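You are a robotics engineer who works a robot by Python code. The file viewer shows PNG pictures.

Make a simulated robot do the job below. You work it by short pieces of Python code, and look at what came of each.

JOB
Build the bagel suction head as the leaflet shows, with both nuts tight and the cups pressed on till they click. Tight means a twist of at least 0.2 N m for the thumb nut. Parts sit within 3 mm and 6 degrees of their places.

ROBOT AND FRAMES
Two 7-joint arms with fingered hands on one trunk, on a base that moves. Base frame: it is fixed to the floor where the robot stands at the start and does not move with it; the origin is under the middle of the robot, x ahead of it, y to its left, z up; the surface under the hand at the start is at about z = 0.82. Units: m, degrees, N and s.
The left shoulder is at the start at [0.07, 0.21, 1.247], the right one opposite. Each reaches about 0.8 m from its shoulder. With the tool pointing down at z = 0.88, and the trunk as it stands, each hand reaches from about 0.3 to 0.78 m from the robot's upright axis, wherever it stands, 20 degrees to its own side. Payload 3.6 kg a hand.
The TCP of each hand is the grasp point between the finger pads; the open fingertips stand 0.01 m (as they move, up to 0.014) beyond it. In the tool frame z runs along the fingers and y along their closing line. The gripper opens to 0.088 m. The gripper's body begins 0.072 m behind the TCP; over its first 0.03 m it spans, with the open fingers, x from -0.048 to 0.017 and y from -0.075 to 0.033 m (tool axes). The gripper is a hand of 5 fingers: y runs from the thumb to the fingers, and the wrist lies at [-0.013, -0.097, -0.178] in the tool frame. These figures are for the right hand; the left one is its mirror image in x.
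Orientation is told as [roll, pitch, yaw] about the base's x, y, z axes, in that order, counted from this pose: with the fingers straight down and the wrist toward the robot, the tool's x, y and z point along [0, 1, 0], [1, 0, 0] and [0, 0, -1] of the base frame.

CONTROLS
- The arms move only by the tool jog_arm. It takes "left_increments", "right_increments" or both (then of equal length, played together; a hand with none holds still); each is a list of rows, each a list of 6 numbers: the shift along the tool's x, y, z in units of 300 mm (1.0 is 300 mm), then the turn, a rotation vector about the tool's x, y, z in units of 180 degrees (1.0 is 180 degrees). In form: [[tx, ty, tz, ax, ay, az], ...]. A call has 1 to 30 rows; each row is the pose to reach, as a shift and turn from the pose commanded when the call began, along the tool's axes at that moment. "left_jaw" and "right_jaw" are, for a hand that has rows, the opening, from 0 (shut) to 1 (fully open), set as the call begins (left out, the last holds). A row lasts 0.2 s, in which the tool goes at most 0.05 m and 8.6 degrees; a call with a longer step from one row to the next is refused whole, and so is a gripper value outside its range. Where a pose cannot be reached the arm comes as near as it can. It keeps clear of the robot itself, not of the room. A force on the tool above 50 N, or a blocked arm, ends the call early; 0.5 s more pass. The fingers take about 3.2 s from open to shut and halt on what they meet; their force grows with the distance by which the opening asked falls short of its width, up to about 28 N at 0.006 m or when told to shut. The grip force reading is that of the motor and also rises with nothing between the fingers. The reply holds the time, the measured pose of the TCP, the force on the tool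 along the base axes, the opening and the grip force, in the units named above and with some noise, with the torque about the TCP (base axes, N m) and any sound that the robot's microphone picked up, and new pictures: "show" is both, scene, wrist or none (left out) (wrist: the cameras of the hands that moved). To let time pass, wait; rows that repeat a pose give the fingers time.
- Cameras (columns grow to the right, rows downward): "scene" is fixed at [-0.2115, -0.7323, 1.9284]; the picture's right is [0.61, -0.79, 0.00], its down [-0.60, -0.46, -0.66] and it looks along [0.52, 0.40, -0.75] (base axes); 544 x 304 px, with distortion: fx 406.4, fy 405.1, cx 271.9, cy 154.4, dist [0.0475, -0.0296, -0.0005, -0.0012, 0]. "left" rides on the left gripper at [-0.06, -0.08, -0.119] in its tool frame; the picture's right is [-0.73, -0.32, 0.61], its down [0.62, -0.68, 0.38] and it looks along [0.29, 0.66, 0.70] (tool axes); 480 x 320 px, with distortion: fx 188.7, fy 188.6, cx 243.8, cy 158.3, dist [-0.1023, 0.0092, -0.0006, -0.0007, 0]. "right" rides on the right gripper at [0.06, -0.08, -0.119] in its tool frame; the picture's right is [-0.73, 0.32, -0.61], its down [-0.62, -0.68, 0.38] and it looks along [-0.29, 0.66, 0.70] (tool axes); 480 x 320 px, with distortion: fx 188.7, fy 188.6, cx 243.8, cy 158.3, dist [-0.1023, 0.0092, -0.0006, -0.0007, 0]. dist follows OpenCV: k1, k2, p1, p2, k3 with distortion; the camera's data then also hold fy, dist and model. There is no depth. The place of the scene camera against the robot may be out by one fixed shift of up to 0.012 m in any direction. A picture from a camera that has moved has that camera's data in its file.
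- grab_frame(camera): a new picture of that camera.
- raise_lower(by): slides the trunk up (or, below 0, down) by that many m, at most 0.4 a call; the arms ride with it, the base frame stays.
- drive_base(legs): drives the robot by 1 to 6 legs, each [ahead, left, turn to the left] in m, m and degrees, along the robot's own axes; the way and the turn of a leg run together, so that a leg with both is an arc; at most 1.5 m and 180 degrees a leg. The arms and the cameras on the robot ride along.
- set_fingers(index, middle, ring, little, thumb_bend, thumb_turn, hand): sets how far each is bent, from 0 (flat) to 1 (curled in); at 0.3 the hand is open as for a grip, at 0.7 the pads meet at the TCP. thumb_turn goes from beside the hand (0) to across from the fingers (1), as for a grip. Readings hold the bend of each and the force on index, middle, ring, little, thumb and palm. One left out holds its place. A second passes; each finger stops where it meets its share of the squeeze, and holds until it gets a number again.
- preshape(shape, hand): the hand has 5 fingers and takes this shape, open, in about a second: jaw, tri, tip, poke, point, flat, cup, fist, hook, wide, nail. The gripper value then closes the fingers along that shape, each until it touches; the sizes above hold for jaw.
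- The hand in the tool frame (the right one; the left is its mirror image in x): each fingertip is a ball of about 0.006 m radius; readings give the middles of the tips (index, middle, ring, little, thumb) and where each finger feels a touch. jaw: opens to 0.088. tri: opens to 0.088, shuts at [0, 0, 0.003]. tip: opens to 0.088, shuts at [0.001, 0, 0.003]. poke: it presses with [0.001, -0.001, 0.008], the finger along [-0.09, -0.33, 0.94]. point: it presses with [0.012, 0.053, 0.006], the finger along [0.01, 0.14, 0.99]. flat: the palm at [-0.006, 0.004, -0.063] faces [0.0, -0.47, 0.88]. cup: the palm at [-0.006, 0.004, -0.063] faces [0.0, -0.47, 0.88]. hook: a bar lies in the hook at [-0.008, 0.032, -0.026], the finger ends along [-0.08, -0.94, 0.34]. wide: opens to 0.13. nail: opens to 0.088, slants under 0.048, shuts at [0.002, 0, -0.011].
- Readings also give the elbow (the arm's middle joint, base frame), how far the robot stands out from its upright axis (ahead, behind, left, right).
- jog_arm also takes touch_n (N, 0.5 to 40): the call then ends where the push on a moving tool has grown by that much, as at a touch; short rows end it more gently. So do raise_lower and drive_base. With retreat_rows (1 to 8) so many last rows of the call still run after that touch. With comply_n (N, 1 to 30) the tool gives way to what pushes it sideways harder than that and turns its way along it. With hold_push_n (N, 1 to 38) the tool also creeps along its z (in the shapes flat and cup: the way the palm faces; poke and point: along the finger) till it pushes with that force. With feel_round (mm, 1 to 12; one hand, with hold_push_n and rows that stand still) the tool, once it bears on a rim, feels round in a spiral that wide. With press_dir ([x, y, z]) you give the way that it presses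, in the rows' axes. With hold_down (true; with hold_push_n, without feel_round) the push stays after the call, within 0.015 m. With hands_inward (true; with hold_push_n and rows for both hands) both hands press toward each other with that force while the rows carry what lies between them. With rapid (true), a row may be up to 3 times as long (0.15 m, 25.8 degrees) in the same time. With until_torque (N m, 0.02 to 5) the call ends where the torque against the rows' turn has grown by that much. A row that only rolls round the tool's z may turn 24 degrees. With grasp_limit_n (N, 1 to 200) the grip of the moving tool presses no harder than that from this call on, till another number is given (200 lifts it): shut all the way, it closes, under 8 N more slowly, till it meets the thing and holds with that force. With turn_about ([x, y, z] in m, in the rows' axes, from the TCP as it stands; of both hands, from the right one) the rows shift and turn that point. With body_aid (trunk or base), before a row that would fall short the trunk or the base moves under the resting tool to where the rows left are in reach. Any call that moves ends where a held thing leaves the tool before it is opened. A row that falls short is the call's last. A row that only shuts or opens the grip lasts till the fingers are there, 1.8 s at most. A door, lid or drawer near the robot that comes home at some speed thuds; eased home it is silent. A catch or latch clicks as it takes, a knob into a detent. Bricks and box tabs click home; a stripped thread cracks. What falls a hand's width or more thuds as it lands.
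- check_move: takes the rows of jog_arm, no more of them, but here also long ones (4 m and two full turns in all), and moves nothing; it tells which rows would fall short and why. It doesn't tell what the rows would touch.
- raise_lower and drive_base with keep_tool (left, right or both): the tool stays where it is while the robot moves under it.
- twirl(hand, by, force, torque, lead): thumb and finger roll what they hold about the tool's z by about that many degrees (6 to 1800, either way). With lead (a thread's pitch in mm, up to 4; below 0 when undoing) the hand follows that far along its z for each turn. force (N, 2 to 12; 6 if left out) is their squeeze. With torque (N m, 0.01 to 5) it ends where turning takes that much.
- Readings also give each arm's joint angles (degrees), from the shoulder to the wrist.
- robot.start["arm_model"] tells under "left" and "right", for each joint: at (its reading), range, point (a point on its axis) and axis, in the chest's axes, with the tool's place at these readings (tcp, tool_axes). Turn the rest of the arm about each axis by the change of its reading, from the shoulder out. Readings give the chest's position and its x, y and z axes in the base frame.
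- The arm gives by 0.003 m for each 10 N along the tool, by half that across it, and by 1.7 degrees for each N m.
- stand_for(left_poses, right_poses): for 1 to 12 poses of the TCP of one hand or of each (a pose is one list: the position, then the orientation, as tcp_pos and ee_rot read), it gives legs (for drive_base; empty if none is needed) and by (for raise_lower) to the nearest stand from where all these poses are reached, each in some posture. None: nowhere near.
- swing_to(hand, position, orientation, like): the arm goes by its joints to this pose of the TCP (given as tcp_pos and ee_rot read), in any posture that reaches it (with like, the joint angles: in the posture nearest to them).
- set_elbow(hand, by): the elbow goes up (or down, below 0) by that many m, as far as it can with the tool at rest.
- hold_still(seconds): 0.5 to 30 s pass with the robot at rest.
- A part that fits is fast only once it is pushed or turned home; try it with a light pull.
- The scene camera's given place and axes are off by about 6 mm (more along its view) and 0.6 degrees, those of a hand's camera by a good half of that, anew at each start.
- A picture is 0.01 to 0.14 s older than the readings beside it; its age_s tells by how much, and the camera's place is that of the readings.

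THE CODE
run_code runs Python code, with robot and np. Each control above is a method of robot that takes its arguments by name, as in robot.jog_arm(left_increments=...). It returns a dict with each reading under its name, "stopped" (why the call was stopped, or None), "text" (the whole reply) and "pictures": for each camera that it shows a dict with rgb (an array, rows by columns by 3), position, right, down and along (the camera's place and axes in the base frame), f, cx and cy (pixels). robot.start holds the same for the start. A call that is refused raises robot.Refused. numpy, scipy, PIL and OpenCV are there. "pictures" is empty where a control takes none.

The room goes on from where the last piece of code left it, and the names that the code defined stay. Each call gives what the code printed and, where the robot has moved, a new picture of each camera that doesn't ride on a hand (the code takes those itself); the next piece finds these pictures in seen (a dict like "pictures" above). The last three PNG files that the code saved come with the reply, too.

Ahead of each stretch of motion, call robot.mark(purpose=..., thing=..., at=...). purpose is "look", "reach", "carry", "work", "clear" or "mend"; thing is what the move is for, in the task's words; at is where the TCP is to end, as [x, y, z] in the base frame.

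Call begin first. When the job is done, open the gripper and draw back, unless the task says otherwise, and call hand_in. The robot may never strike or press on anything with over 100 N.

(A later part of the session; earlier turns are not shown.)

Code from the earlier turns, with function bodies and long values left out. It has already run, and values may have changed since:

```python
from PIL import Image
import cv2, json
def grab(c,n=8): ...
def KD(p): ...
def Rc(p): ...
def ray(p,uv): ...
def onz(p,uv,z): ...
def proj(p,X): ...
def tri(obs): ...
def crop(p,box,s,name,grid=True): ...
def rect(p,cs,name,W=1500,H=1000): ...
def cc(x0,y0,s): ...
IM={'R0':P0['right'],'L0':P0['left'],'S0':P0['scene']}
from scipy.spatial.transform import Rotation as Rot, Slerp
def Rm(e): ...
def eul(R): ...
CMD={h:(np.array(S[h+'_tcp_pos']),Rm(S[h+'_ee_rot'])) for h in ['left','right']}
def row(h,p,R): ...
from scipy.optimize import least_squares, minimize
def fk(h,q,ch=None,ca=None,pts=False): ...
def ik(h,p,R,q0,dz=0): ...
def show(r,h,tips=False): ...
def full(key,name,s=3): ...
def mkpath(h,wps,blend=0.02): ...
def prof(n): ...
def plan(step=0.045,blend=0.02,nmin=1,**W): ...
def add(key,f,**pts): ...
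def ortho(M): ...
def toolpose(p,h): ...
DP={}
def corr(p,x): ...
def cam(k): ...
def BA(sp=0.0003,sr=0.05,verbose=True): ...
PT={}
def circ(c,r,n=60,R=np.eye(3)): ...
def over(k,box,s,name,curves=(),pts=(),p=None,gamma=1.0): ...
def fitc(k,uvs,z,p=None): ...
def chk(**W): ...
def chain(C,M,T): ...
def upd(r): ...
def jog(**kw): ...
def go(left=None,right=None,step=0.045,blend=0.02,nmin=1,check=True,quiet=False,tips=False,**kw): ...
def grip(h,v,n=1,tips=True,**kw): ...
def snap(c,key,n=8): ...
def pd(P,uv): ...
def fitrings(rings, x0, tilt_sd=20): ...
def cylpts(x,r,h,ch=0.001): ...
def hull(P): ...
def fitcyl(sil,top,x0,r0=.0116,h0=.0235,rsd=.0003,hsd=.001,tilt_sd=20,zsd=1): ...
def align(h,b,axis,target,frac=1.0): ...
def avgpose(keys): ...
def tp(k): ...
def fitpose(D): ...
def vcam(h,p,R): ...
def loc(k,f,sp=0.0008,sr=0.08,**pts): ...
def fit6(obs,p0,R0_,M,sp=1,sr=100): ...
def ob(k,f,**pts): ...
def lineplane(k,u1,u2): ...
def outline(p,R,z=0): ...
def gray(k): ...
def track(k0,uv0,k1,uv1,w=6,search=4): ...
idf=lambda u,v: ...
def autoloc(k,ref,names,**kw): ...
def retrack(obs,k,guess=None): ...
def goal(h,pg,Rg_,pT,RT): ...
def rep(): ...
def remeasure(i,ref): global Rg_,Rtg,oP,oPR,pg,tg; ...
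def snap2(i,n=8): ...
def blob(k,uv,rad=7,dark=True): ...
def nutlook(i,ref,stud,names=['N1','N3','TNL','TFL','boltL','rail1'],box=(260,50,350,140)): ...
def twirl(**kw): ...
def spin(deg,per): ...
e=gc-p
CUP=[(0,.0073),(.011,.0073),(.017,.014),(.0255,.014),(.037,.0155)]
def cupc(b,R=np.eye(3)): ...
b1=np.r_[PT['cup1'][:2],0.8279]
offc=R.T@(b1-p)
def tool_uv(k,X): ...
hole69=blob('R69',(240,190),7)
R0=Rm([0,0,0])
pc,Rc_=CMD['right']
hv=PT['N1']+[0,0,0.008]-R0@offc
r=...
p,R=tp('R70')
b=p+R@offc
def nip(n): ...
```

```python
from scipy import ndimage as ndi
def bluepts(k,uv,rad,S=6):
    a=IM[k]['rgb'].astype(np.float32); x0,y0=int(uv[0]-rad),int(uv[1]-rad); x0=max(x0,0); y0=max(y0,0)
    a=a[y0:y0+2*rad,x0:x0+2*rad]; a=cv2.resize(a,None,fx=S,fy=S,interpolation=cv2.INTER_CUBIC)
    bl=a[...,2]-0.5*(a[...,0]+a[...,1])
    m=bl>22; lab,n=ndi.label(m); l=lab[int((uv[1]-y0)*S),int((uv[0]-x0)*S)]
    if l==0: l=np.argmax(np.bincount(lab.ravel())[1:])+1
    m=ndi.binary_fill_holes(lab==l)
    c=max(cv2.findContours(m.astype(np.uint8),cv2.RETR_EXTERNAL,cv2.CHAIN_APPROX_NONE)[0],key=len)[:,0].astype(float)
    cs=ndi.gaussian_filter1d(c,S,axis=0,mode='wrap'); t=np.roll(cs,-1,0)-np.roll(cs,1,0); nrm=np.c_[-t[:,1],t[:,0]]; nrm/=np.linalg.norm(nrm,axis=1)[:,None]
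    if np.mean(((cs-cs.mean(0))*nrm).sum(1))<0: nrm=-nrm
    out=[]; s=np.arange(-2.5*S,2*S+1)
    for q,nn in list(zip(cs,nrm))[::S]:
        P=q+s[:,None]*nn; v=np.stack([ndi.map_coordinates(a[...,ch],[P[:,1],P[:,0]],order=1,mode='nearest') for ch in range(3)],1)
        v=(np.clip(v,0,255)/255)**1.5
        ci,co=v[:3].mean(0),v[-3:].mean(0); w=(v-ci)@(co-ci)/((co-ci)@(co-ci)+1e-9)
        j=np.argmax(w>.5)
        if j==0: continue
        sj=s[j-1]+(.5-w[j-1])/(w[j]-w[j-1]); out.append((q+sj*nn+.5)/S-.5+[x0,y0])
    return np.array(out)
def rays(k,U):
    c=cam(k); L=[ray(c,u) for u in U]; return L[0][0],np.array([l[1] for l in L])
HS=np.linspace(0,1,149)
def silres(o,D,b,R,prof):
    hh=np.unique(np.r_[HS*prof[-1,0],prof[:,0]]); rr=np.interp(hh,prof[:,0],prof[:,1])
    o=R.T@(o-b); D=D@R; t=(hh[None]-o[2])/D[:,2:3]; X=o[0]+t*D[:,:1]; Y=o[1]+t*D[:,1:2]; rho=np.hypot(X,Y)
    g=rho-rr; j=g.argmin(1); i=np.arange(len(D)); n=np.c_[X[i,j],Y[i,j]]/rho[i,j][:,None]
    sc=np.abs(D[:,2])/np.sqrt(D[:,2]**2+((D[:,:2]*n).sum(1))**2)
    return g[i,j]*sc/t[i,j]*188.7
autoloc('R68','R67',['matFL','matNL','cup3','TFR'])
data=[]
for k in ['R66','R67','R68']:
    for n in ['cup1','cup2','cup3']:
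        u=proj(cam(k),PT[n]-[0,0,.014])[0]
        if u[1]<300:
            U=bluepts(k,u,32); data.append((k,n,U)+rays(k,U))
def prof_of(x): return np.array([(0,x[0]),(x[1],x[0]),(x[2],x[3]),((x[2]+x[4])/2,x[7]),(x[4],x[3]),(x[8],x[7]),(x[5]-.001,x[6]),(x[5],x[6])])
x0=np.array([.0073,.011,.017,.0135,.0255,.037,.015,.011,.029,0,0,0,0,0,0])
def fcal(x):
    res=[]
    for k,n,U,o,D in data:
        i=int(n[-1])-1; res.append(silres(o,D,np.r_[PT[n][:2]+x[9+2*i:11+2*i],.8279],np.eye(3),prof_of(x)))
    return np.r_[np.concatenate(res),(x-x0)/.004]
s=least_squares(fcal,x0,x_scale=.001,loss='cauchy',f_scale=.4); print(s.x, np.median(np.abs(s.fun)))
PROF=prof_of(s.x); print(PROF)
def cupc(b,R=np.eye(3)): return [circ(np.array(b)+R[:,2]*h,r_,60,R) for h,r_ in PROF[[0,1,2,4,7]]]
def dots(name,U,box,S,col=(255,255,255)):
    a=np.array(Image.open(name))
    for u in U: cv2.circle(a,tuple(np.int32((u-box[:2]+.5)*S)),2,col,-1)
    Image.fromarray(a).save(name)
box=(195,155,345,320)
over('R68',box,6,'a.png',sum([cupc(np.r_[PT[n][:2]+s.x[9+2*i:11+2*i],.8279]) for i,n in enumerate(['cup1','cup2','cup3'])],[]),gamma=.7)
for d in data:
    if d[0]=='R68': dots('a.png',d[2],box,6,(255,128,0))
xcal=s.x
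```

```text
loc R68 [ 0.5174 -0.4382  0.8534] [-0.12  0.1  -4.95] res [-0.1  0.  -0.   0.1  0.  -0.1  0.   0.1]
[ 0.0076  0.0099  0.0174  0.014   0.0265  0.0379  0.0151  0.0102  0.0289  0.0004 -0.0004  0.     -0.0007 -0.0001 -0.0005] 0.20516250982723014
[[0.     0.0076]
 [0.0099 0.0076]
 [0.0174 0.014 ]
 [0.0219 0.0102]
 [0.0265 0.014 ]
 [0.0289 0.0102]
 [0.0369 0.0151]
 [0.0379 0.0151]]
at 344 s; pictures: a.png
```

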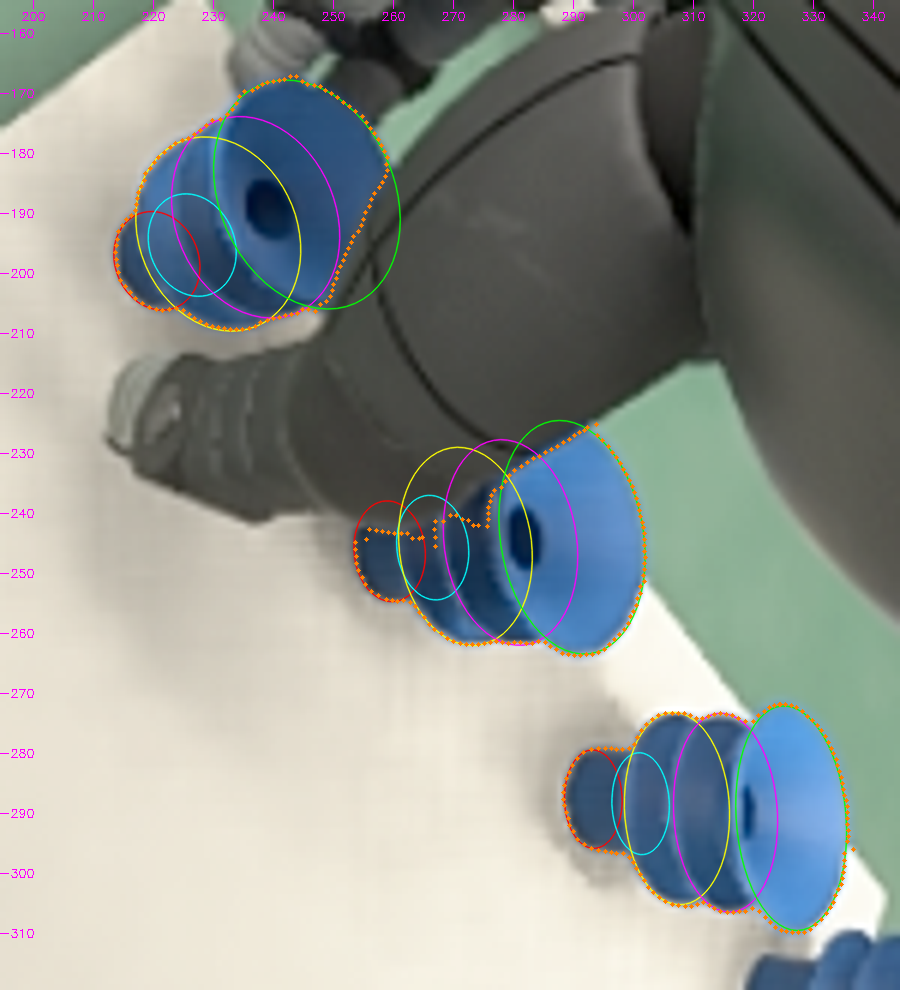

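```python
b1c=np.r_[PT['cup1'][:2]+xcal[9:11],.8279]; h68=blob('R68',(240,190),7)
hs=np.linspace(.025,.035,101); er=[np.linalg.norm(proj(cam('R68'),b1c+[0,0,h])[0]-h68) for h in hs]; HH=hs[np.argmin(er)]; dh=h68-proj(cam('R68'),b1c+[0,0,HH])[0]; print(HH,dh)
def fitcup(keys,b0,hole=True,tilt_sd=8,psd=.003,draw=True,zsd=None):
    dat=[]
    for k in keys:
        u=proj(cam(k),b0+[0,0,.022])[0]; rad=int(np.clip(0.028*188.7/np.linalg.norm(b0-cam(k)['position']),12,40))+3
        U=bluepts(k,u,rad); dat.append((k,U,u,rad)+rays(k,U))
    hb={k:blob(k,proj(cam(k),b0+[0,0,HH])[0],7) for k in keys if k[0]=='R'} if hole else {}
    def f(x):
        R=Rot.from_rotvec([x[3],x[4],0]).as_matrix(); res=[]
        for k,U,u,rad,o,D in dat: res.append(silres(o,D,x[:3],R,PROF)-x[5+(k[0]=='L')])
        for k,u in hb.items(): res.append(np.tile(proj(cam(k),x[:3]+R[:,2]*HH)[0]+dh-u,10))
        return np.r_[np.concatenate(res),.4*np.degrees(x[3:5])/tilt_sd,.4*(x[:3]-b0)/np.array([psd,psd,zsd or psd]),x[5:]]
    x=np.r_[b0,0,0,0,0]
    for fs in (1.0,.35): s=least_squares(f,x,x_scale=[.001]*3+[.02]*2+[1,1],loss='cauchy',f_scale=fs); x=s.x
    R=Rot.from_rotvec([x[3],x[4],0]).as_matrix(); print('cup base',x[:3],'axis',R[:,2],'tilt',np.degrees(np.hypot(*x[3:5])).round(1),'bias',x[5:].round(2),'med',np.median(np.abs(s.fun)).round(2))
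    if draw:
        for (k,U,u,rad,o,D),nm in zip(dat,['a.png','b.png','c.png']):
            box=(int(u[0]-rad),int(u[1]-rad),int(u[0]+rad),int(u[1]+rad)); S=int(380/rad)
            over(k,box,S,nm,cupc(x[:3],R),gamma=.6); dots(nm,U,box,S,(255,128,0))
    return x[:3],R
bc,Rcup=fitcup(['R70','L70'],b); print(bc-PT['N1'])
```

```text
0.028900000000000002 [-0.129  -0.2069]
cup base [ 0.5637 -0.0799  0.933 ] axis [ 0.042  -0.0519  0.9978] tilt 3.8 bias [-1.78 -0.13] med 0.42
[-0.0033  0.0012  0.0081]
at 344 s; pictures: a.png, b.png
```

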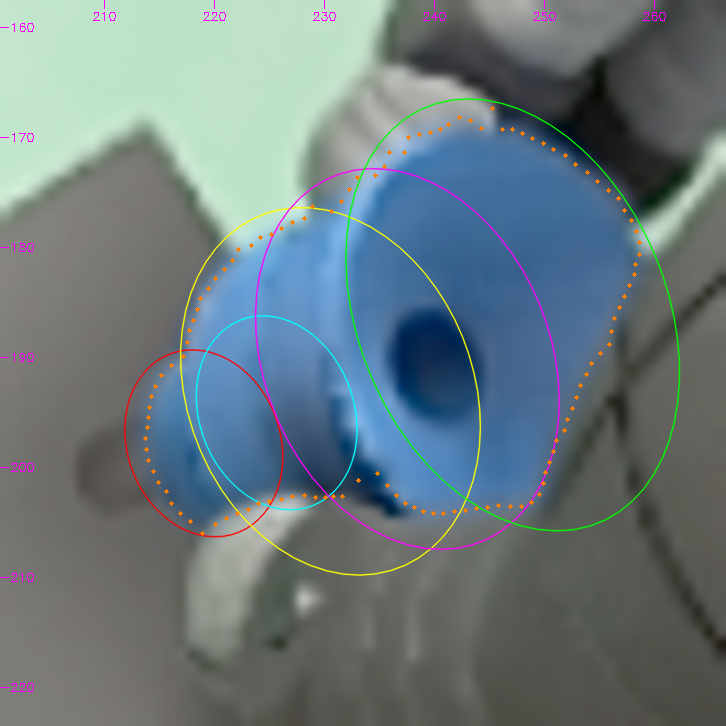

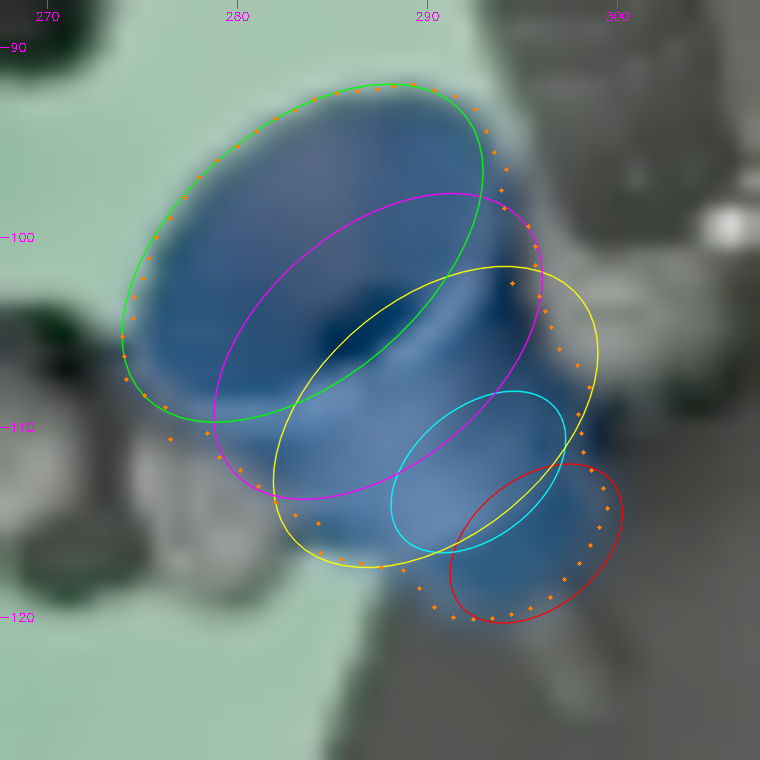

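```python
def fitcup(keys,b0,hole=True,tilt_sd=8,psd=.003,draw=True,zsd=None,held=True):
    dat=[]
    for k in keys:
        u=proj(cam(k),b0+[0,0,.022])[0]; rad=int(np.clip(0.028*188.7/np.linalg.norm(b0-cam(k)['position']),12,40))+3
        U=bluepts(k,u,rad)
        if held and k[0]=='R': U=U[~(((U[:,1]>198)&(U[:,0]>218))|((U[:,0]>245)&(U[:,1]>179)))]
        dat.append((k,U,u,rad)+rays(k,U))
    hb={k:blob(k,proj(cam(k),b0+[0,0,HH])[0],7) for k in keys if k[0]=='R'} if hole else {}
    def f(x):
        R=Rot.from_rotvec([x[3],x[4],0]).as_matrix(); res=[]
        for k,U,u,rad,o,D in dat: res.append(silres(o,D,x[:3],R,PROF)+0.15)
        for k,u in hb.items(): res.append(np.tile(proj(cam(k),x[:3]+R[:,2]*HH)[0]+dh-u,10))
        return np.r_[np.concatenate(res),.4*np.degrees(x[3:5])/tilt_sd,.4*(x[:3]-b0)/np.array([psd,psd,zsd or psd])]
    x=np.r_[b0,0,0]
    for fs in (.7,.35): s=least_squares(f,x,x_scale=[.001]*3+[.02]*2,loss='cauchy',f_scale=fs); x=s.x
    R=Rot.from_rotvec([x[3],x[4],0]).as_matrix(); print('cup base',x[:3],'axis',R[:,2],'tilt',np.degrees(np.hypot(*x[3:5])).round(1),'med',np.median(np.abs(s.fun)).round(2))
    if draw:
        for (k,U,u,rad,o,D),nm in zip(dat,['a.png','b.png','c.png']):
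            box=(int(u[0]-rad),int(u[1]-rad),int(u[0]+rad),int(u[1]+rad)); S=int(380/rad)
            over(k,box,S,nm,cupc(x[:3],R),gamma=.6); dots(nm,U,box,S,(255,128,0))
    return x[:3],R
bc,Rcup=fitcup(['R70','L70'],b); print(bc-PT['N1'])
fitcup(['R70'],b,draw=False,zsd=.0002);fitcup(['R69'],b1c,draw=False,zsd=.0002); print(b1c)
```

```text
cup base [ 0.5659 -0.0822  0.9311] axis [-0.0303 -0.0265  0.9992] tilt 2.3 med 0.17
[-0.0011 -0.0011  0.0062]
cup base [ 0.5657 -0.082   0.9315] axis [-0.0389 -0.0241  0.999 ] tilt 2.6 med 0.08
cup base [ 0.5193 -0.4385  0.8292] axis [-0.0411 -0.0093  0.9991] tilt 2.4 med 0.13
[ 0.5194 -0.4392  0.8279]
at 344 s; pictures: a.png, b.png
```

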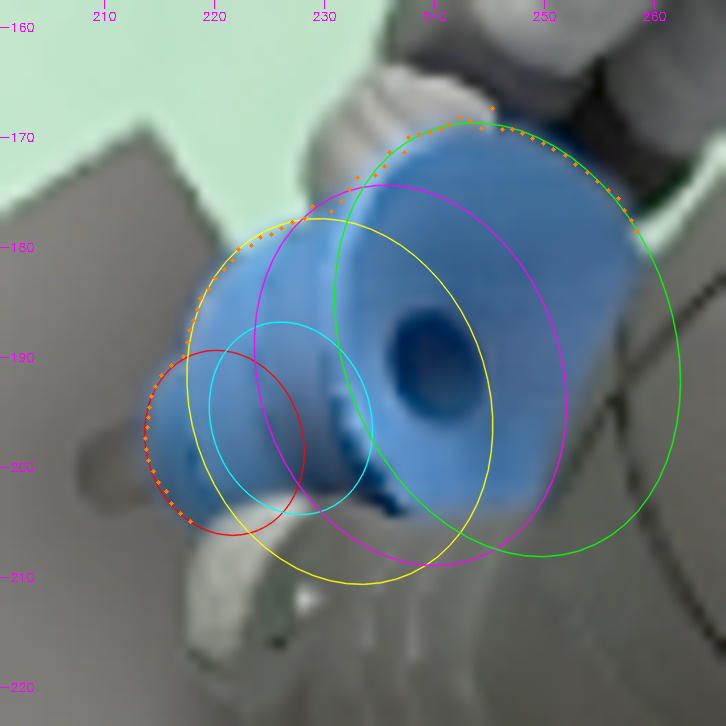

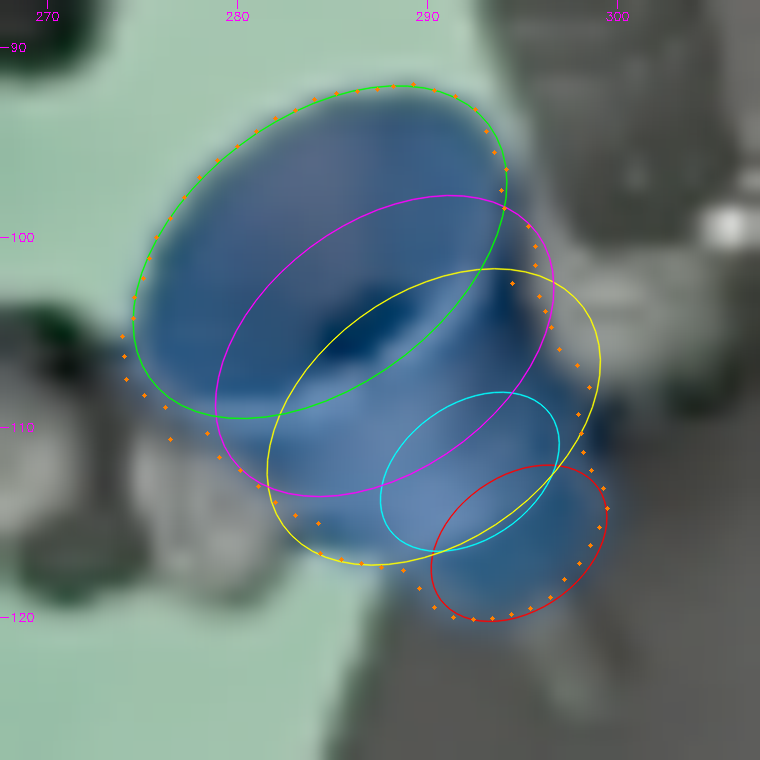

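```python
pa,Ra=align('right',bc,Rcup[:,2],PT['N1']+[0,0,0.003],0.9)
r=go(right=[(pa,Ra),(pa-[0,0,0.016],Ra)],step=0.002,blend=0.001,touch_n=3,tips=True)
snap2(71); autoloc('R71','R70',['N2','TNL','TFL','boltL','rail1']); DP['L71']=DP['L70'].copy()
p0,R0_=tp('R70'); offc=R0_.T@(bc-p0); print(offc)
p,R=tp('R71'); b=p+R@offc; print(b-PT['N1'])
bc2,Rcup2=fitcup(['R71','L71'],b); print(bc2-PT['N1'])
```

```text
t 346.7 stopped: stopped in row 13 (right hand): the force on the tool changed by as much as was asked; the commanded pose now lies on the row's line, as far along as the tool got
  right tcp_pos=[0.5675, -0.0808, 0.9466]; ee_rot=[-1.4, 1.5, 0.0]; force=[-2.0, 0.3, 1.3]; torque=[0.01, 0.01, -0.01]; gripper_width=0.0221; gripper_force=11.3; finger forces=[4.7, 6.2, 0.1, 0.0, 11.2, 0.0]; joint angles=[98.9, 30.7, -108.9, 102.2, 57.5, -66.6, 81.9]; fingertips=[[0.0075, 0.0162, 0.0032], [-0.0087, 0.0173, 0.0025], [-0.0212, -0.0038, -0.0548], [-0.0309, -0.0049, -0.0588], [-0.0009, -0.017, 0.0018]]; bend=[0.61, 0.61, 1.0, 1.0, 0.6, 1.0]
  extra {'right_touch': [[0.0053, 0.013, 0.0023], [-0.0058, 0.0147, 0.0032], None, None, [0.0003, -0.0127, 0.002]], "right joints allow a turn about the tool's z of": [70.0, -120.0], 'stopped in row 13 (right hand)': "the force on the tool changed by as much as was asked; the commanded pose now lies on the row's line, as far along as the tool got"}
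  cmd [ 0.5674 -0.0793  0.9462] [-1.37  1.56 -0.02]
loc R71 [ 0.5675 -0.0822  0.947 ] [-1.37  1.46  0.06] res [ 0.1 -0.   0.1  0.2  0.1 -0.1 -0.2 -0.   0.1 -0.1]
[-0.0001  0.0012  0.0232]
[ 0.0012 -0.0017 -0.0011]
cup base [ 0.5681 -0.0831  0.9241] axis [-0.0055  0.0143  0.9999] tilt 0.9 med 0.23
[ 0.0011 -0.0019 -0.0007]
at 347 s; pictures: scene, a.png, b.png
```

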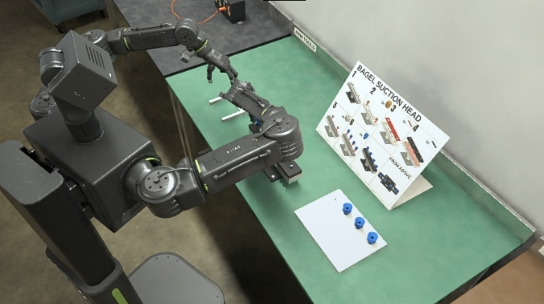

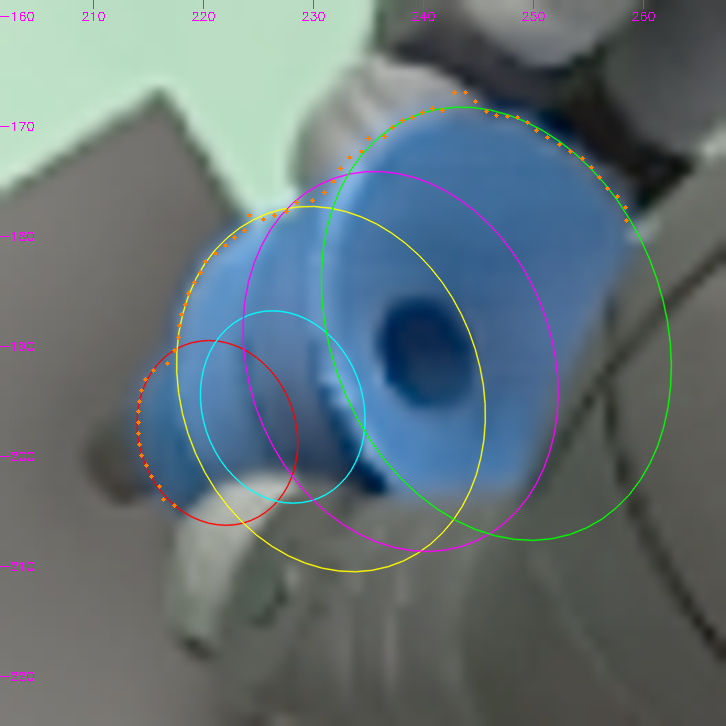

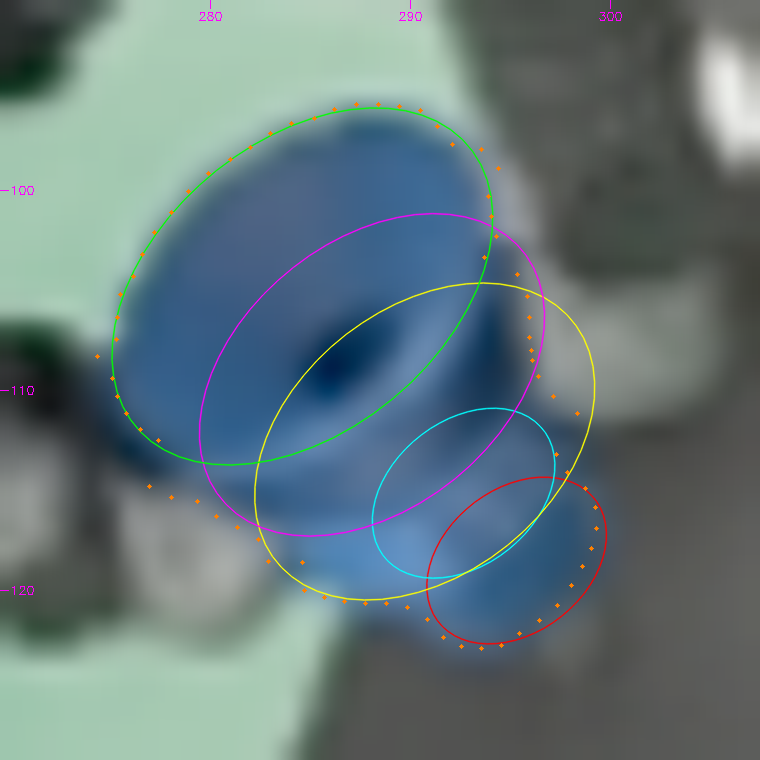

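```python
pc,Rc_=CMD['right']; d=np.r_[(PT['N1']-bc2)[:2]*0.8,0]
r=go(right=[(pc+d+[0,0,0.0003],Rc_),(pc+d-[0,0,0.013],Rc_)],step=0.0015,blend=0.0005,touch_n=4,tips=True)
def look(i,ref,names,N,dr=True):
    snap2(i); k='R%d'%i; autoloc(k,ref,names); DP['L%d'%i]=DP['L70'].copy()
    p,R=tp(k); b=p+R@offc; print('by hand',b-PT[N])
    bc,Rcup=fitcup([k,'L%d'%i],b,draw=dr); print('fit',bc-PT[N],'in tool',R.T@(bc-p)); return bc,Rcup
bc2,Rcup2=look(72,'R70',['N2','TNL','TFL','boltL','rail1'],'N1')
```

```text
t 349.8 stopped: None
  right tcp_pos=[0.5678, -0.0797, 0.9344]; ee_rot=[-1.4, 1.5, 0.0]; force=[0.6, -0.7, 2.7]; torque=[0.0, 0.02, -0.03]; gripper_width=0.0221; gripper_force=13.8; finger forces=[5.7, 7.6, 0.0, 0.0, 12.2, 0.1]; joint angles=[97.4, 30.2, -109.2, 101.8, 55.8, -66.2, 82.9]; fingertips=[[0.0075, 0.0162, 0.0032], [-0.007, 0.0163, 0.0035], [-0.0212, -0.0038, -0.0548], [-0.0309, -0.0049, -0.0588], [-0.0009, -0.017, 0.0018]]; bend=[0.61, 0.6, 1.0, 1.0, 0.6, 1.0]
  extra {'right_touch': [[0.0049, 0.0128, 0.0025], [-0.0061, 0.0135, 0.0025], None, None, [0.0005, -0.0128, 0.0023]], "right joints allow a turn about the tool's z of": [70.0, -120.0], 'heard': 'snap'}
  cmd [ 0.5665 -0.0778  0.9332] [-1.37  1.56 -0.02]
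loc R72 [ 0.5667 -0.0801  0.9348] [-1.39  1.4  -0.03] res [-0.1 -0.1  0.4  0.2  0.   0.1  0.  -0.  -0.2 -0. ]
by hand [ 0.0004  0.0004 -0.0133]
cup base [ 0.5672 -0.0811  0.912 ] axis [0.0052 0.0023 1.    ] tilt 0.3 med 0.21
fit [ 0.0002  0.     -0.0128] in tool [-0.0004  0.001   0.0228]
at 350 s; pictures: scene, a.png, b.png
```

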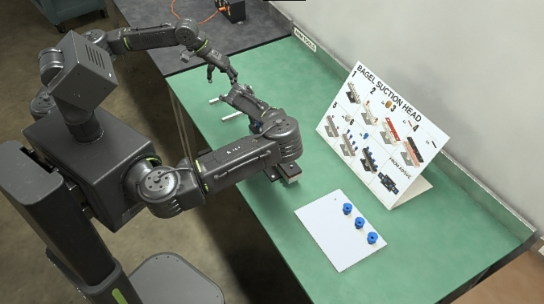

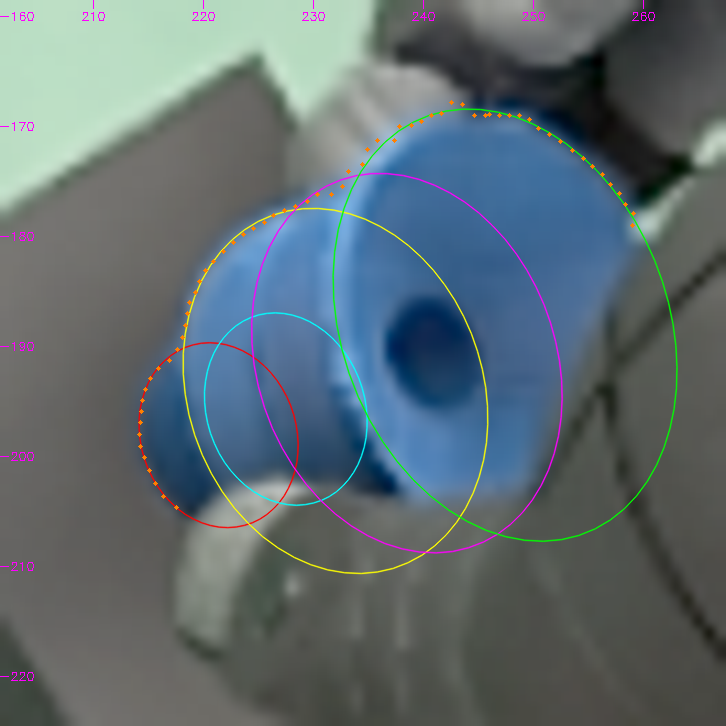

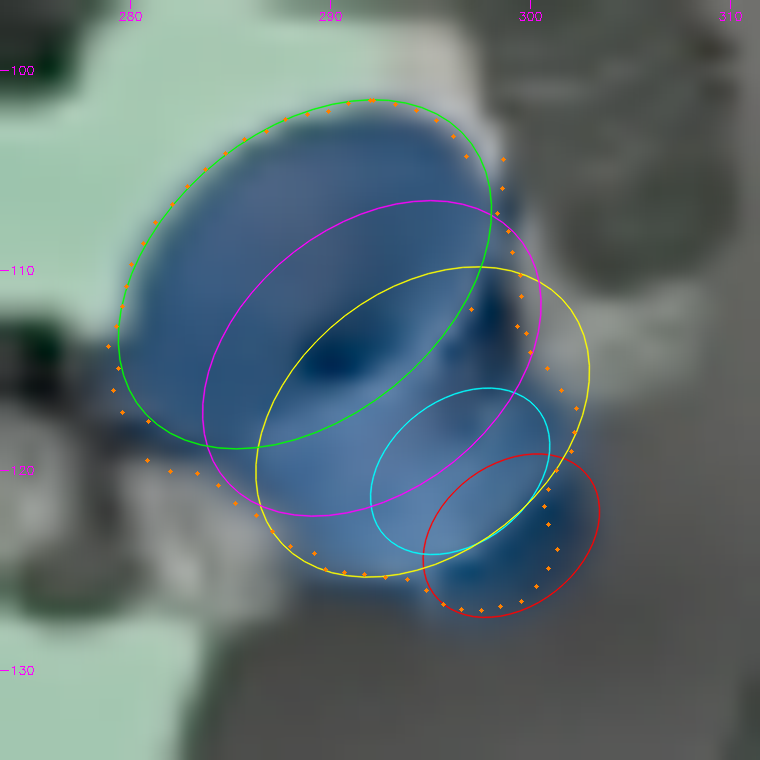

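```python
pc,Rc_=CMD['right']
robot.mark(purpose='work',thing='first suction cup',at=[0.567,-0.080,0.936])
r=jog(right_increments=[row('right',pc+[0,0,z],Rc_) for z in (.001,.002,.003,.003,.003,.003)],touch_n=5); show(r,'right')
bc2,Rcup2=look(73,'R72',['N2','TNL','TFL','boltL','rail1'],'N1',False)
```

```text
t 351.2 stopped: None
  right tcp_pos=[0.5661, -0.08, 0.9363]; ee_rot=[-1.4, 1.5, 0.0]; force=[1.5, -0.9, -4.1]; torque=[0.04, 0.01, 0.03]; gripper_width=0.0204; gripper_force=14.0; finger forces=[6.1, 6.9, 0.0, 0.1, 11.6, 0.0]; joint angles=[97.5, 30.3, -109.1, 102.2, 55.9, -66.6, 83.0]
  extra {'left_mean force': [0.16, 0.06, 0.22], 'right_mean force': [1.01, -2.32, -3.09], 'right_touch': [[0.0061, 0.013, 0.0029], [-0.0052, 0.0146, 0.002], None, None, [-0.0006, -0.0128, 0.0018]], "right joints allow a turn about the tool's z of": [70.0, -120.0]}
loc R73 [ 0.5661 -0.0801  0.9359] [-1.46  1.5  -0.01] res [-0.   0.2  0.1 -0.1 -0.1  0.1 -0.1 -0.   0.1 -0.1]
by hand [-0.0002  0.0004 -0.0122]
cup base [ 0.567  -0.0813  0.9122] axis [0.0097 0.0105 0.9999] tilt 0.8 med 0.16
fit [ 0.0001 -0.0002 -0.0127] in tool [-0.0006  0.0015  0.0237]
at 351 s; pictures: scene
```

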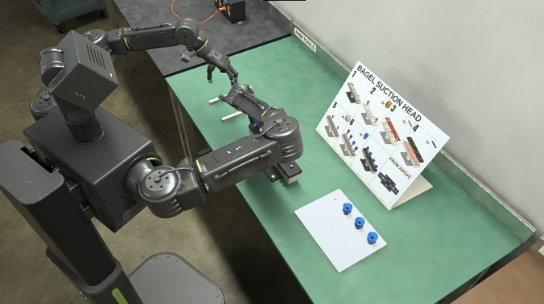

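```python
R5=Rm([0,0,-5])
CB={n:np.r_[PT[n][:2]+d_,.8279] for n,d_ in (('cup2',xcal[11:13]),('cup3',xcal[13:15]),('cup4',xcal[13:15]))}
offg=np.array([0,0.0012,0.0232])
gc=CB['cup2']-R5@offg
pc,Rc_=CMD['right']
robot.mark(purpose='clear',thing='first suction cup',at=[0.566,-0.08,0.98])
r=grip('right',0.046/0.088,tips=False)
robot.mark(purpose='reach',thing='second suction cup',at=[float(v) for v in gc])
r=go(right=[(pc+[0,0,0.05],R0),(np.array([0.53,-0.30,0.98]),R0),(gc+[0.002,0.015,0.075],R5),(gc+[0,0,0.032],R5)],step=0.04)
snap2(74); DP['L74']=DP['L70'].copy(); autoloc('R74','R66',['matFL','matNL','cup3','TFR']); full('R74','a.png',3); full('L74','b.png',3)
```

```text
t 353.7 stopped: None
  right tcp_pos=[0.566, -0.0796, 0.9363]; ee_rot=[-1.4, 1.5, 0.0]; force=[-0.4, 1.3, -0.2]; torque=[0.0, 0.01, 0.0]; gripper_width=0.0452; gripper_force=0.0; finger forces=[0.0, 0.0, 0.1, 0.0, 0.0, 0.0]; joint angles=[97.4, 30.3, -109.1, 102.1, 55.8, -66.5, 83.0]
  extra {'left_mean force': [-0.03, -0.08, 0.11], 'right_mean force': [0.12, -0.54, -0.32], "right joints allow a turn about the tool's z of": [70.0, -120.0]}
t 358.1 stopped: None
  right tcp_pos=[0.4946, -0.4957, 0.8827]; ee_rot=[0.2, -0.2, -4.9]; force=[0.1, 0.5, -0.3]; torque=[0.01, -0.01, -0.02]; gripper_width=0.0452; gripper_force=0.0; finger forces=[0.0, 0.0, 0.0, 0.0, 0.0, 0.1]; joint angles=[95.1, 86.0, -115.4, 94.9, 73.6, -34.1, 23.8]
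  extra {"right joints allow a turn about the tool's z of": [110.0, 0.0]}
  cmd [ 0.4957 -0.495   0.8831] [ 0.  0. -5.]
  lost matNL 0.16
  lost cup3 0.74
  lost TFR 0.71
loc R74 [ 0.4935 -0.4973  0.8818] [ 0.2  -0.15 -5.01] res [-0.1  0.2]
at 358 s; pictures: scene, a.png, b.png
```

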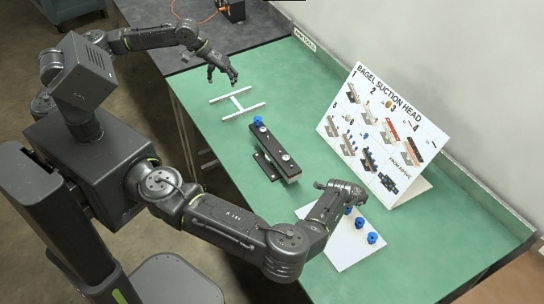

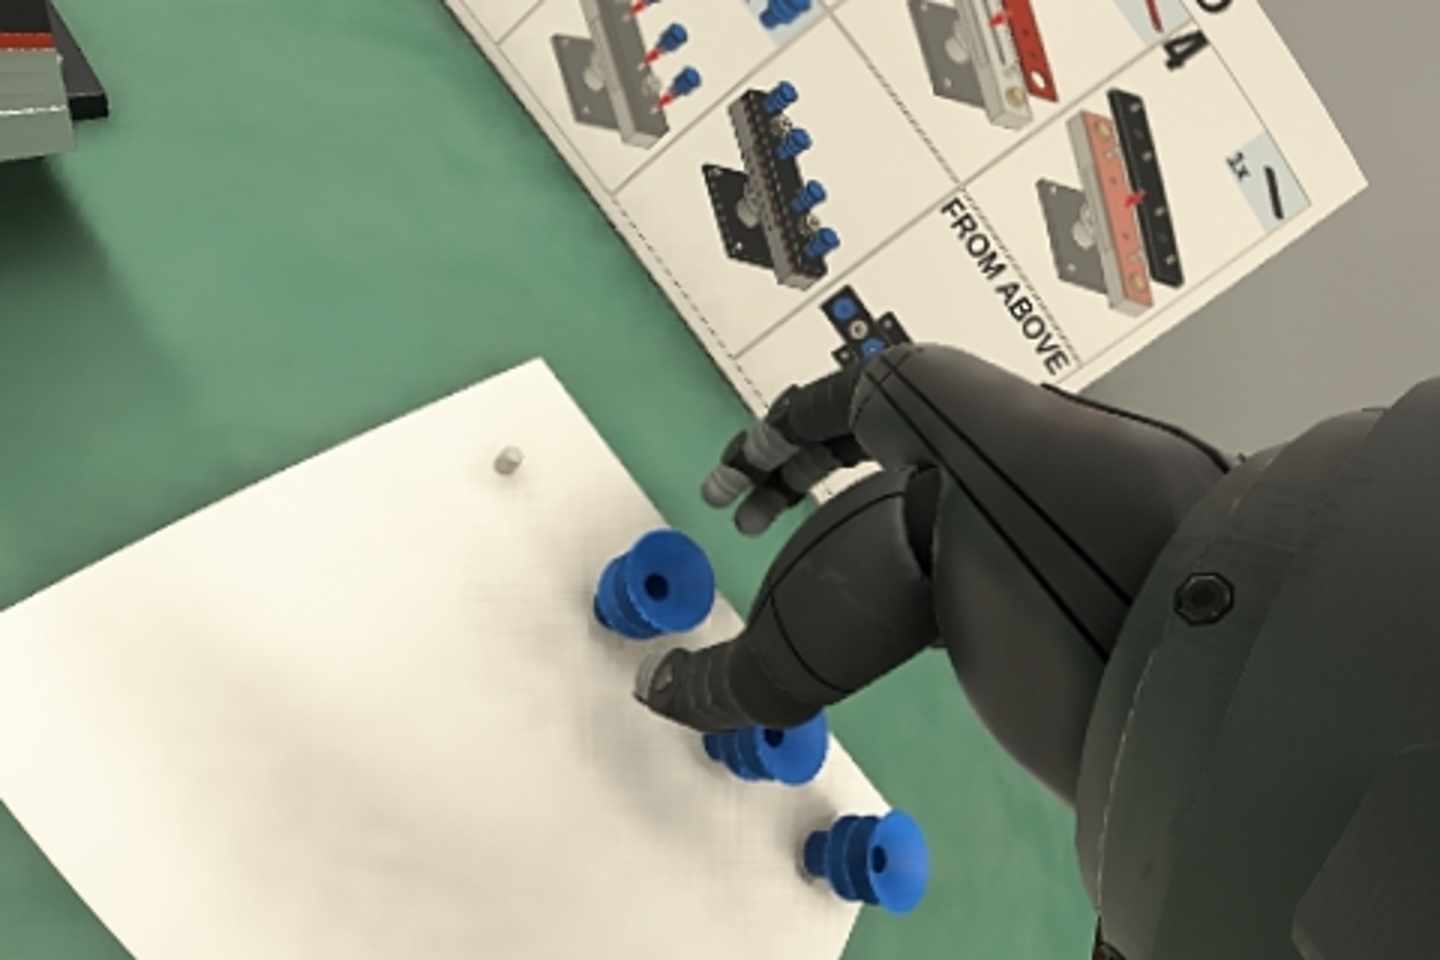

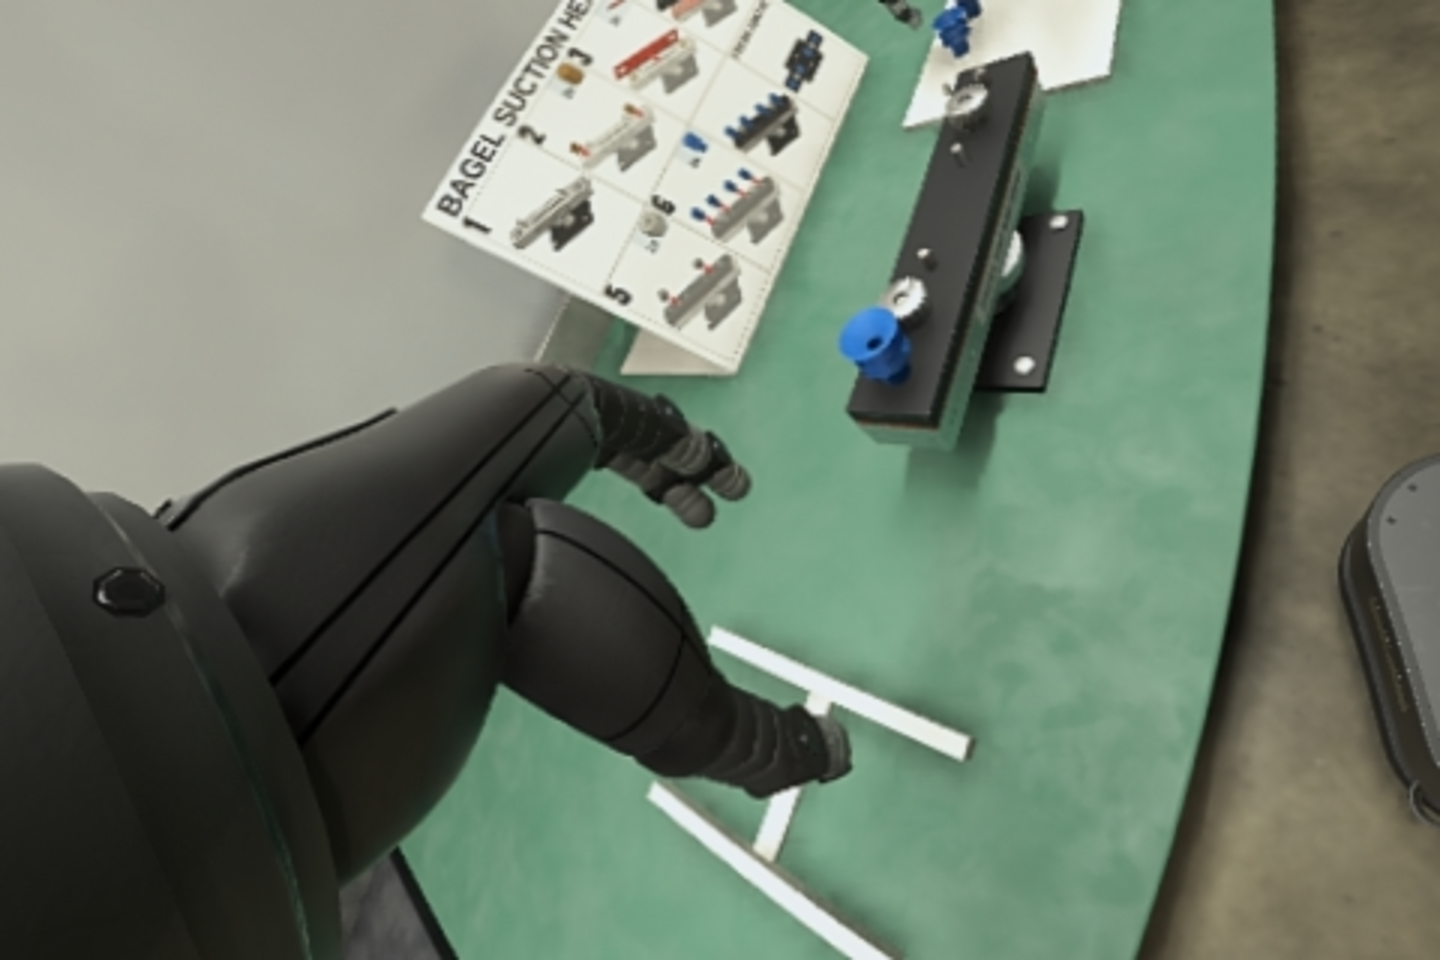

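```python
for n in CB: PT['h'+n[-1]]=CB[n]+[0,0,HH]
def holeuv(k,n,rad=6): return blob(k,proj(cam(k),PT[n])[0],rad)-dh
u,q=track('R66',proj(cam('R66'),PT['matFL'])[0],'R74',proj(cam('R74'),PT['matFL'])[0],w=6)
p,R=loc('R74',idf,matFL=u,h2=holeuv('R74','h2'),h4=holeuv('R74','h4',5))
fitcup(['R74'],CB['cup2'],draw=False,held=False,zsd=.0001); b4,_=fitcup(['R74'],CB['cup4'],hole=False,draw=False,held=False,zsd=.0001,tilt_sd=.1); print(CB)
e=gc-p; print(e); pc,Rc_=CMD['right']
assert np.linalg.norm(e[:2])<.005
t=pc+e*[.8,.8,1]
r=go(right=[(t+[0,0,0.02],R5),(t,R5)],step=0.012,blend=0.004,right_jaw=0.040/0.088)
snap('right','R75')
u,q=track('R74',proj(cam('R74'),PT['matFL'])[0],'R75',proj(cam('R75'),PT['matFL'])[0],w=6)
p,R=loc('R75',idf,matFL=u,h2=holeuv('R75','h2',7)); e=gc-p; print(q,e); full('R75','a.png',2)
```

```text
loc R74 [ 0.4937 -0.4973  0.8817] [ 0.21 -0.15 -5.02] res [-0.2  0.3  0.3 -0.3 -0.2  0.2]
cup base [ 0.4959 -0.4942  0.8295] axis [-0.0058 -0.0045  1.    ] tilt 0.4 med 0.07
cup base [ 0.4509 -0.6038  0.8298] axis [-0.0003  0.0002  1.    ] tilt 0.0 med 0.06
{'cup2': array([ 0.4969, -0.4951,  0.8279]), 'cup3': array([ 0.4743, -0.5505,  0.8279]), 'cup4': array([ 0.4509, -0.6061,  0.8279])}
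[ 0.002   0.0023 -0.0306]
t 359.4 stopped: None
  right tcp_pos=[0.4958, -0.4923, 0.8519]; ee_rot=[0.2, -0.2, -4.9]; force=[-0.1, 0.8, 0.1]; torque=[-0.01, -0.01, -0.01]; gripper_width=0.0397; gripper_force=0.0; finger forces=[0.1, 0.0, 0.0, 0.0, 0.1, 0.1]; joint angles=[91.1, 83.4, -116.9, 92.8, 70.6, -29.0, 27.8]
  extra {"right joints allow a turn about the tool's z of": [120.0, 0.0]}
  cmd [ 0.4973 -0.4932  0.8525] [ 0.  0. -5.]
loc R75 [ 0.4952 -0.4935  0.8528] [ 0.2  -0.13 -4.87] res [ 0.1  0.1  0.1 -0.1]
0.9974722008389769 [ 0.0005 -0.0015 -0.0017]
at 359 s; pictures: scene, a.png
```

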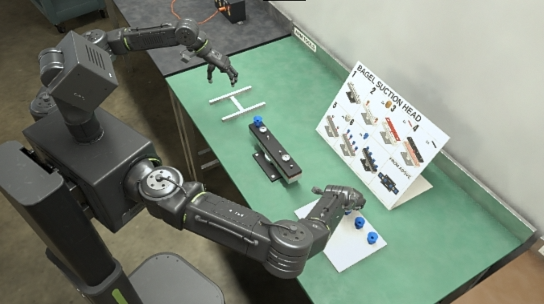

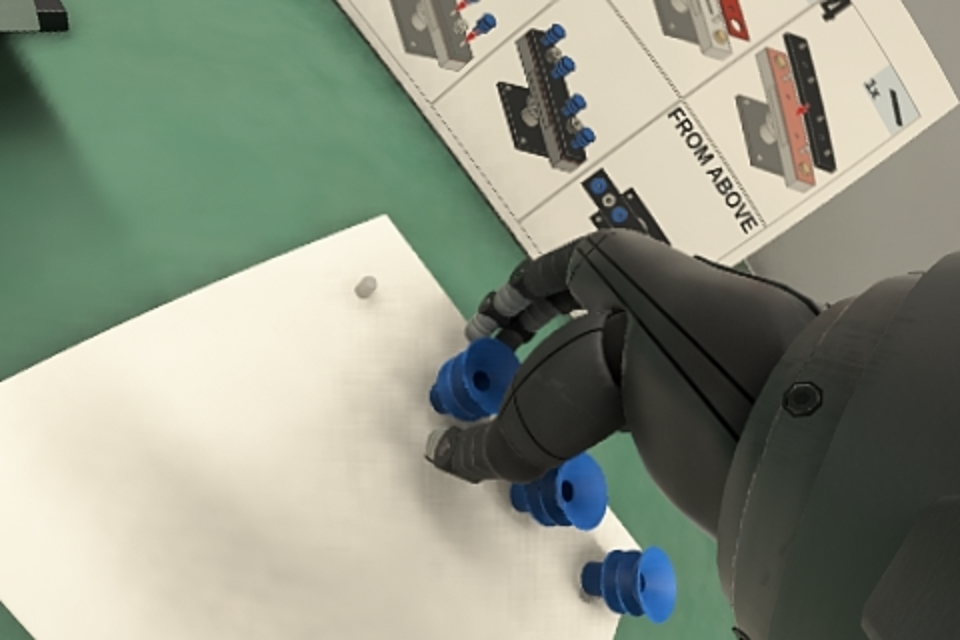

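```python
pc,Rc_=CMD['right']
r=jog(right_increments=[row('right',pc+e*.75,Rc_)]*5,right_jaw=0.0175/0.088,grasp_limit_n=14); show(r,'right',True)
snap('right','R76')
u,q=track('R74',proj(cam('R74'),PT['matFL'])[0],'R76',proj(cam('R76'),PT['matFL'])[0],w=6)
u4,q4=track('R75',proj(cam('R75'),PT['h4'])[0],'R76',proj(cam('R76'),PT['h4'])[0],w=8)
p,R=loc('R76',idf,matFL=u,h4=u4)
bc,Rcup=fitcup(['R76'],CB['cup2'],zsd=.0002); offc=R.T@(bc-p); axc=R.T@Rcup[:,2]; print(offc,axc)
```

```text
t 360.9 stopped: None
  right tcp_pos=[0.4965, -0.4937, 0.8525]; ee_rot=[0.2, -0.2, -4.9]; force=[0.6, 0.2, -0.4]; torque=[0.04, 0.02, 0.01]; gripper_width=0.0223; gripper_force=14.3; finger forces=[5.7, 5.7, 0.0, 0.0, 11.7, 0.1]; joint angles=[90.9, 83.1, -116.9, 92.3, 70.9, -28.7, 27.6]; fingertips=[[0.0083, 0.0163, 0.0025], [-0.0082, 0.0175, 0.0028], [-0.0211, -0.0051, -0.0504], [-0.0301, -0.0067, -0.0547], [0.0002, -0.0162, 0.0018]]; bend=[0.61, 0.6, 0.98, 0.99, 0.59, 1.0]
  extra {'left_mean force': [-0.03, 0.27, 0.14], 'right_mean force': [0.01, -0.18, 0.01], 'right_touch': [[0.0053, 0.0126, 0.0034], [-0.0058, 0.0146, 0.0028], None, None, [-0.0006, -0.0127, 0.0017]], "right joints allow a turn about the tool's z of": [120.0, 0.0]}
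loc R76 [ 0.4963 -0.4946  0.8511] [ 0.18 -0.23 -4.9 ] res [ 0.1 -0.1  0.1 -0. ]
cup base [ 0.4974 -0.4948  0.8281] axis [ 0.009  -0.0129  0.9999] tilt 0.9 med 0.13
[-0.0002  0.0011  0.023 ] [-0.0089  0.0141 -0.9999]
at 361 s; pictures: scene, a.png
```

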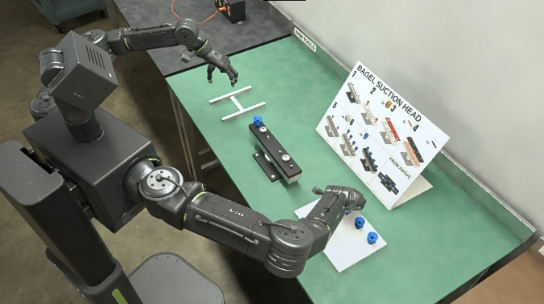

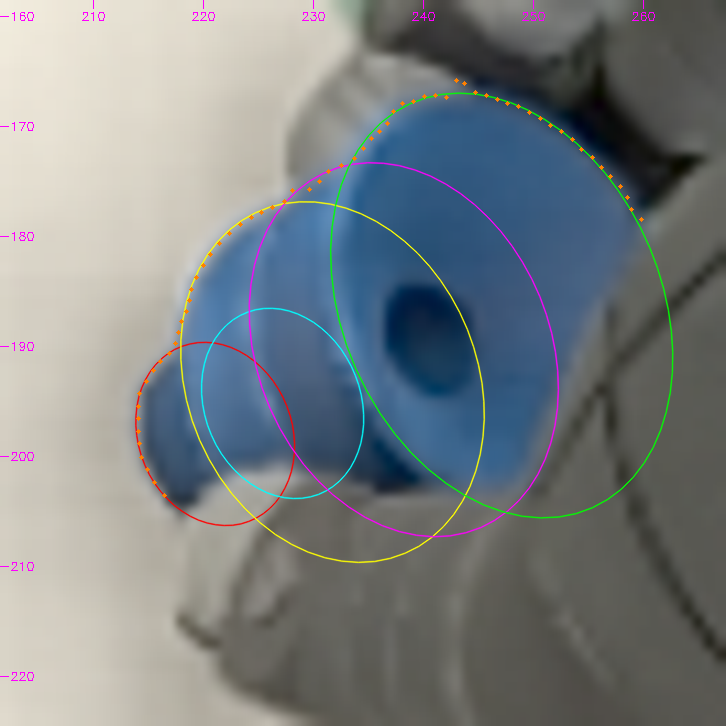

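```python
pc,Rc_=CMD['right']
hv=PT['N2']+[0.0005,0.0015,0.008]-R0@offc; print(hv)
robot.mark(purpose='carry',thing='second suction cup',at=[float(hv[0]),float(hv[1]),0.935])
r=go(right=[(pc+[0,0,0.055],Rc_),(np.array([0.508,-0.40,0.968]),Rm([0,0,-3])),(np.array([0.52,-0.30,0.982]),R0),(hv+[-0.002,-0.012,0.026],R0),(hv,R0)],step=0.04,tips=True)
bc,Rcup=look(77,'R70',['N3','TNL','TFL','boltL','rail1'],'N2'); full('R77','c.png',2)
```

```text
[ 0.5401 -0.1445  0.9558]
t 364.9 stopped: None
  right tcp_pos=[0.5374, -0.1458, 0.9561]; ee_rot=[0.1, -0.1, 0.0]; force=[-0.2, 0.3, -0.4]; torque=[0.02, 0.01, 0.0]; gripper_width=0.0221; gripper_force=14.3; finger forces=[5.6, 7.4, 0.0, 0.0, 12.6, 0.0]; joint angles=[100.6, 45.3, -109.6, 114.7, 53.8, -65.5, 80.9]; fingertips=[[0.0071, 0.0155, 0.0029], [-0.0082, 0.0175, 0.0028], [-0.0218, -0.0041, -0.0551], [-0.0312, -0.0033, -0.0589], [-0.001, -0.017, 0.0023]]; bend=[0.61, 0.6, 1.0, 1.0, 0.6, 1.0]
  extra {'right_touch': [[0.005, 0.0133, 0.0029], [-0.0062, 0.0145, 0.0028], None, None, [-0.0011, -0.0137, 0.002]], "right joints allow a turn about the tool's z of": [90.0, -120.0]}
  cmd [ 0.5401 -0.1445  0.9558] [ 0.  0. -0.]
  lost TFL 0.74
loc R77 [ 0.5374 -0.1456  0.9568] [-0.01 -0.09  0.05] res [ 0.   0.1 -0.6  0.1  0.3  0.3  0.2 -0.4]
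by hand [-0.0022  0.0004  0.009 ]
cup base [ 0.5379 -0.1463  0.934 ] axis [ 0.0211 -0.0149  0.9997] tilt 1.5 med 0.18
fit [-0.0028 -0.      0.0092] in tool [-0.0007  0.0005  0.0228]
at 365 s; pictures: scene, a.png, b.png, c.png
```

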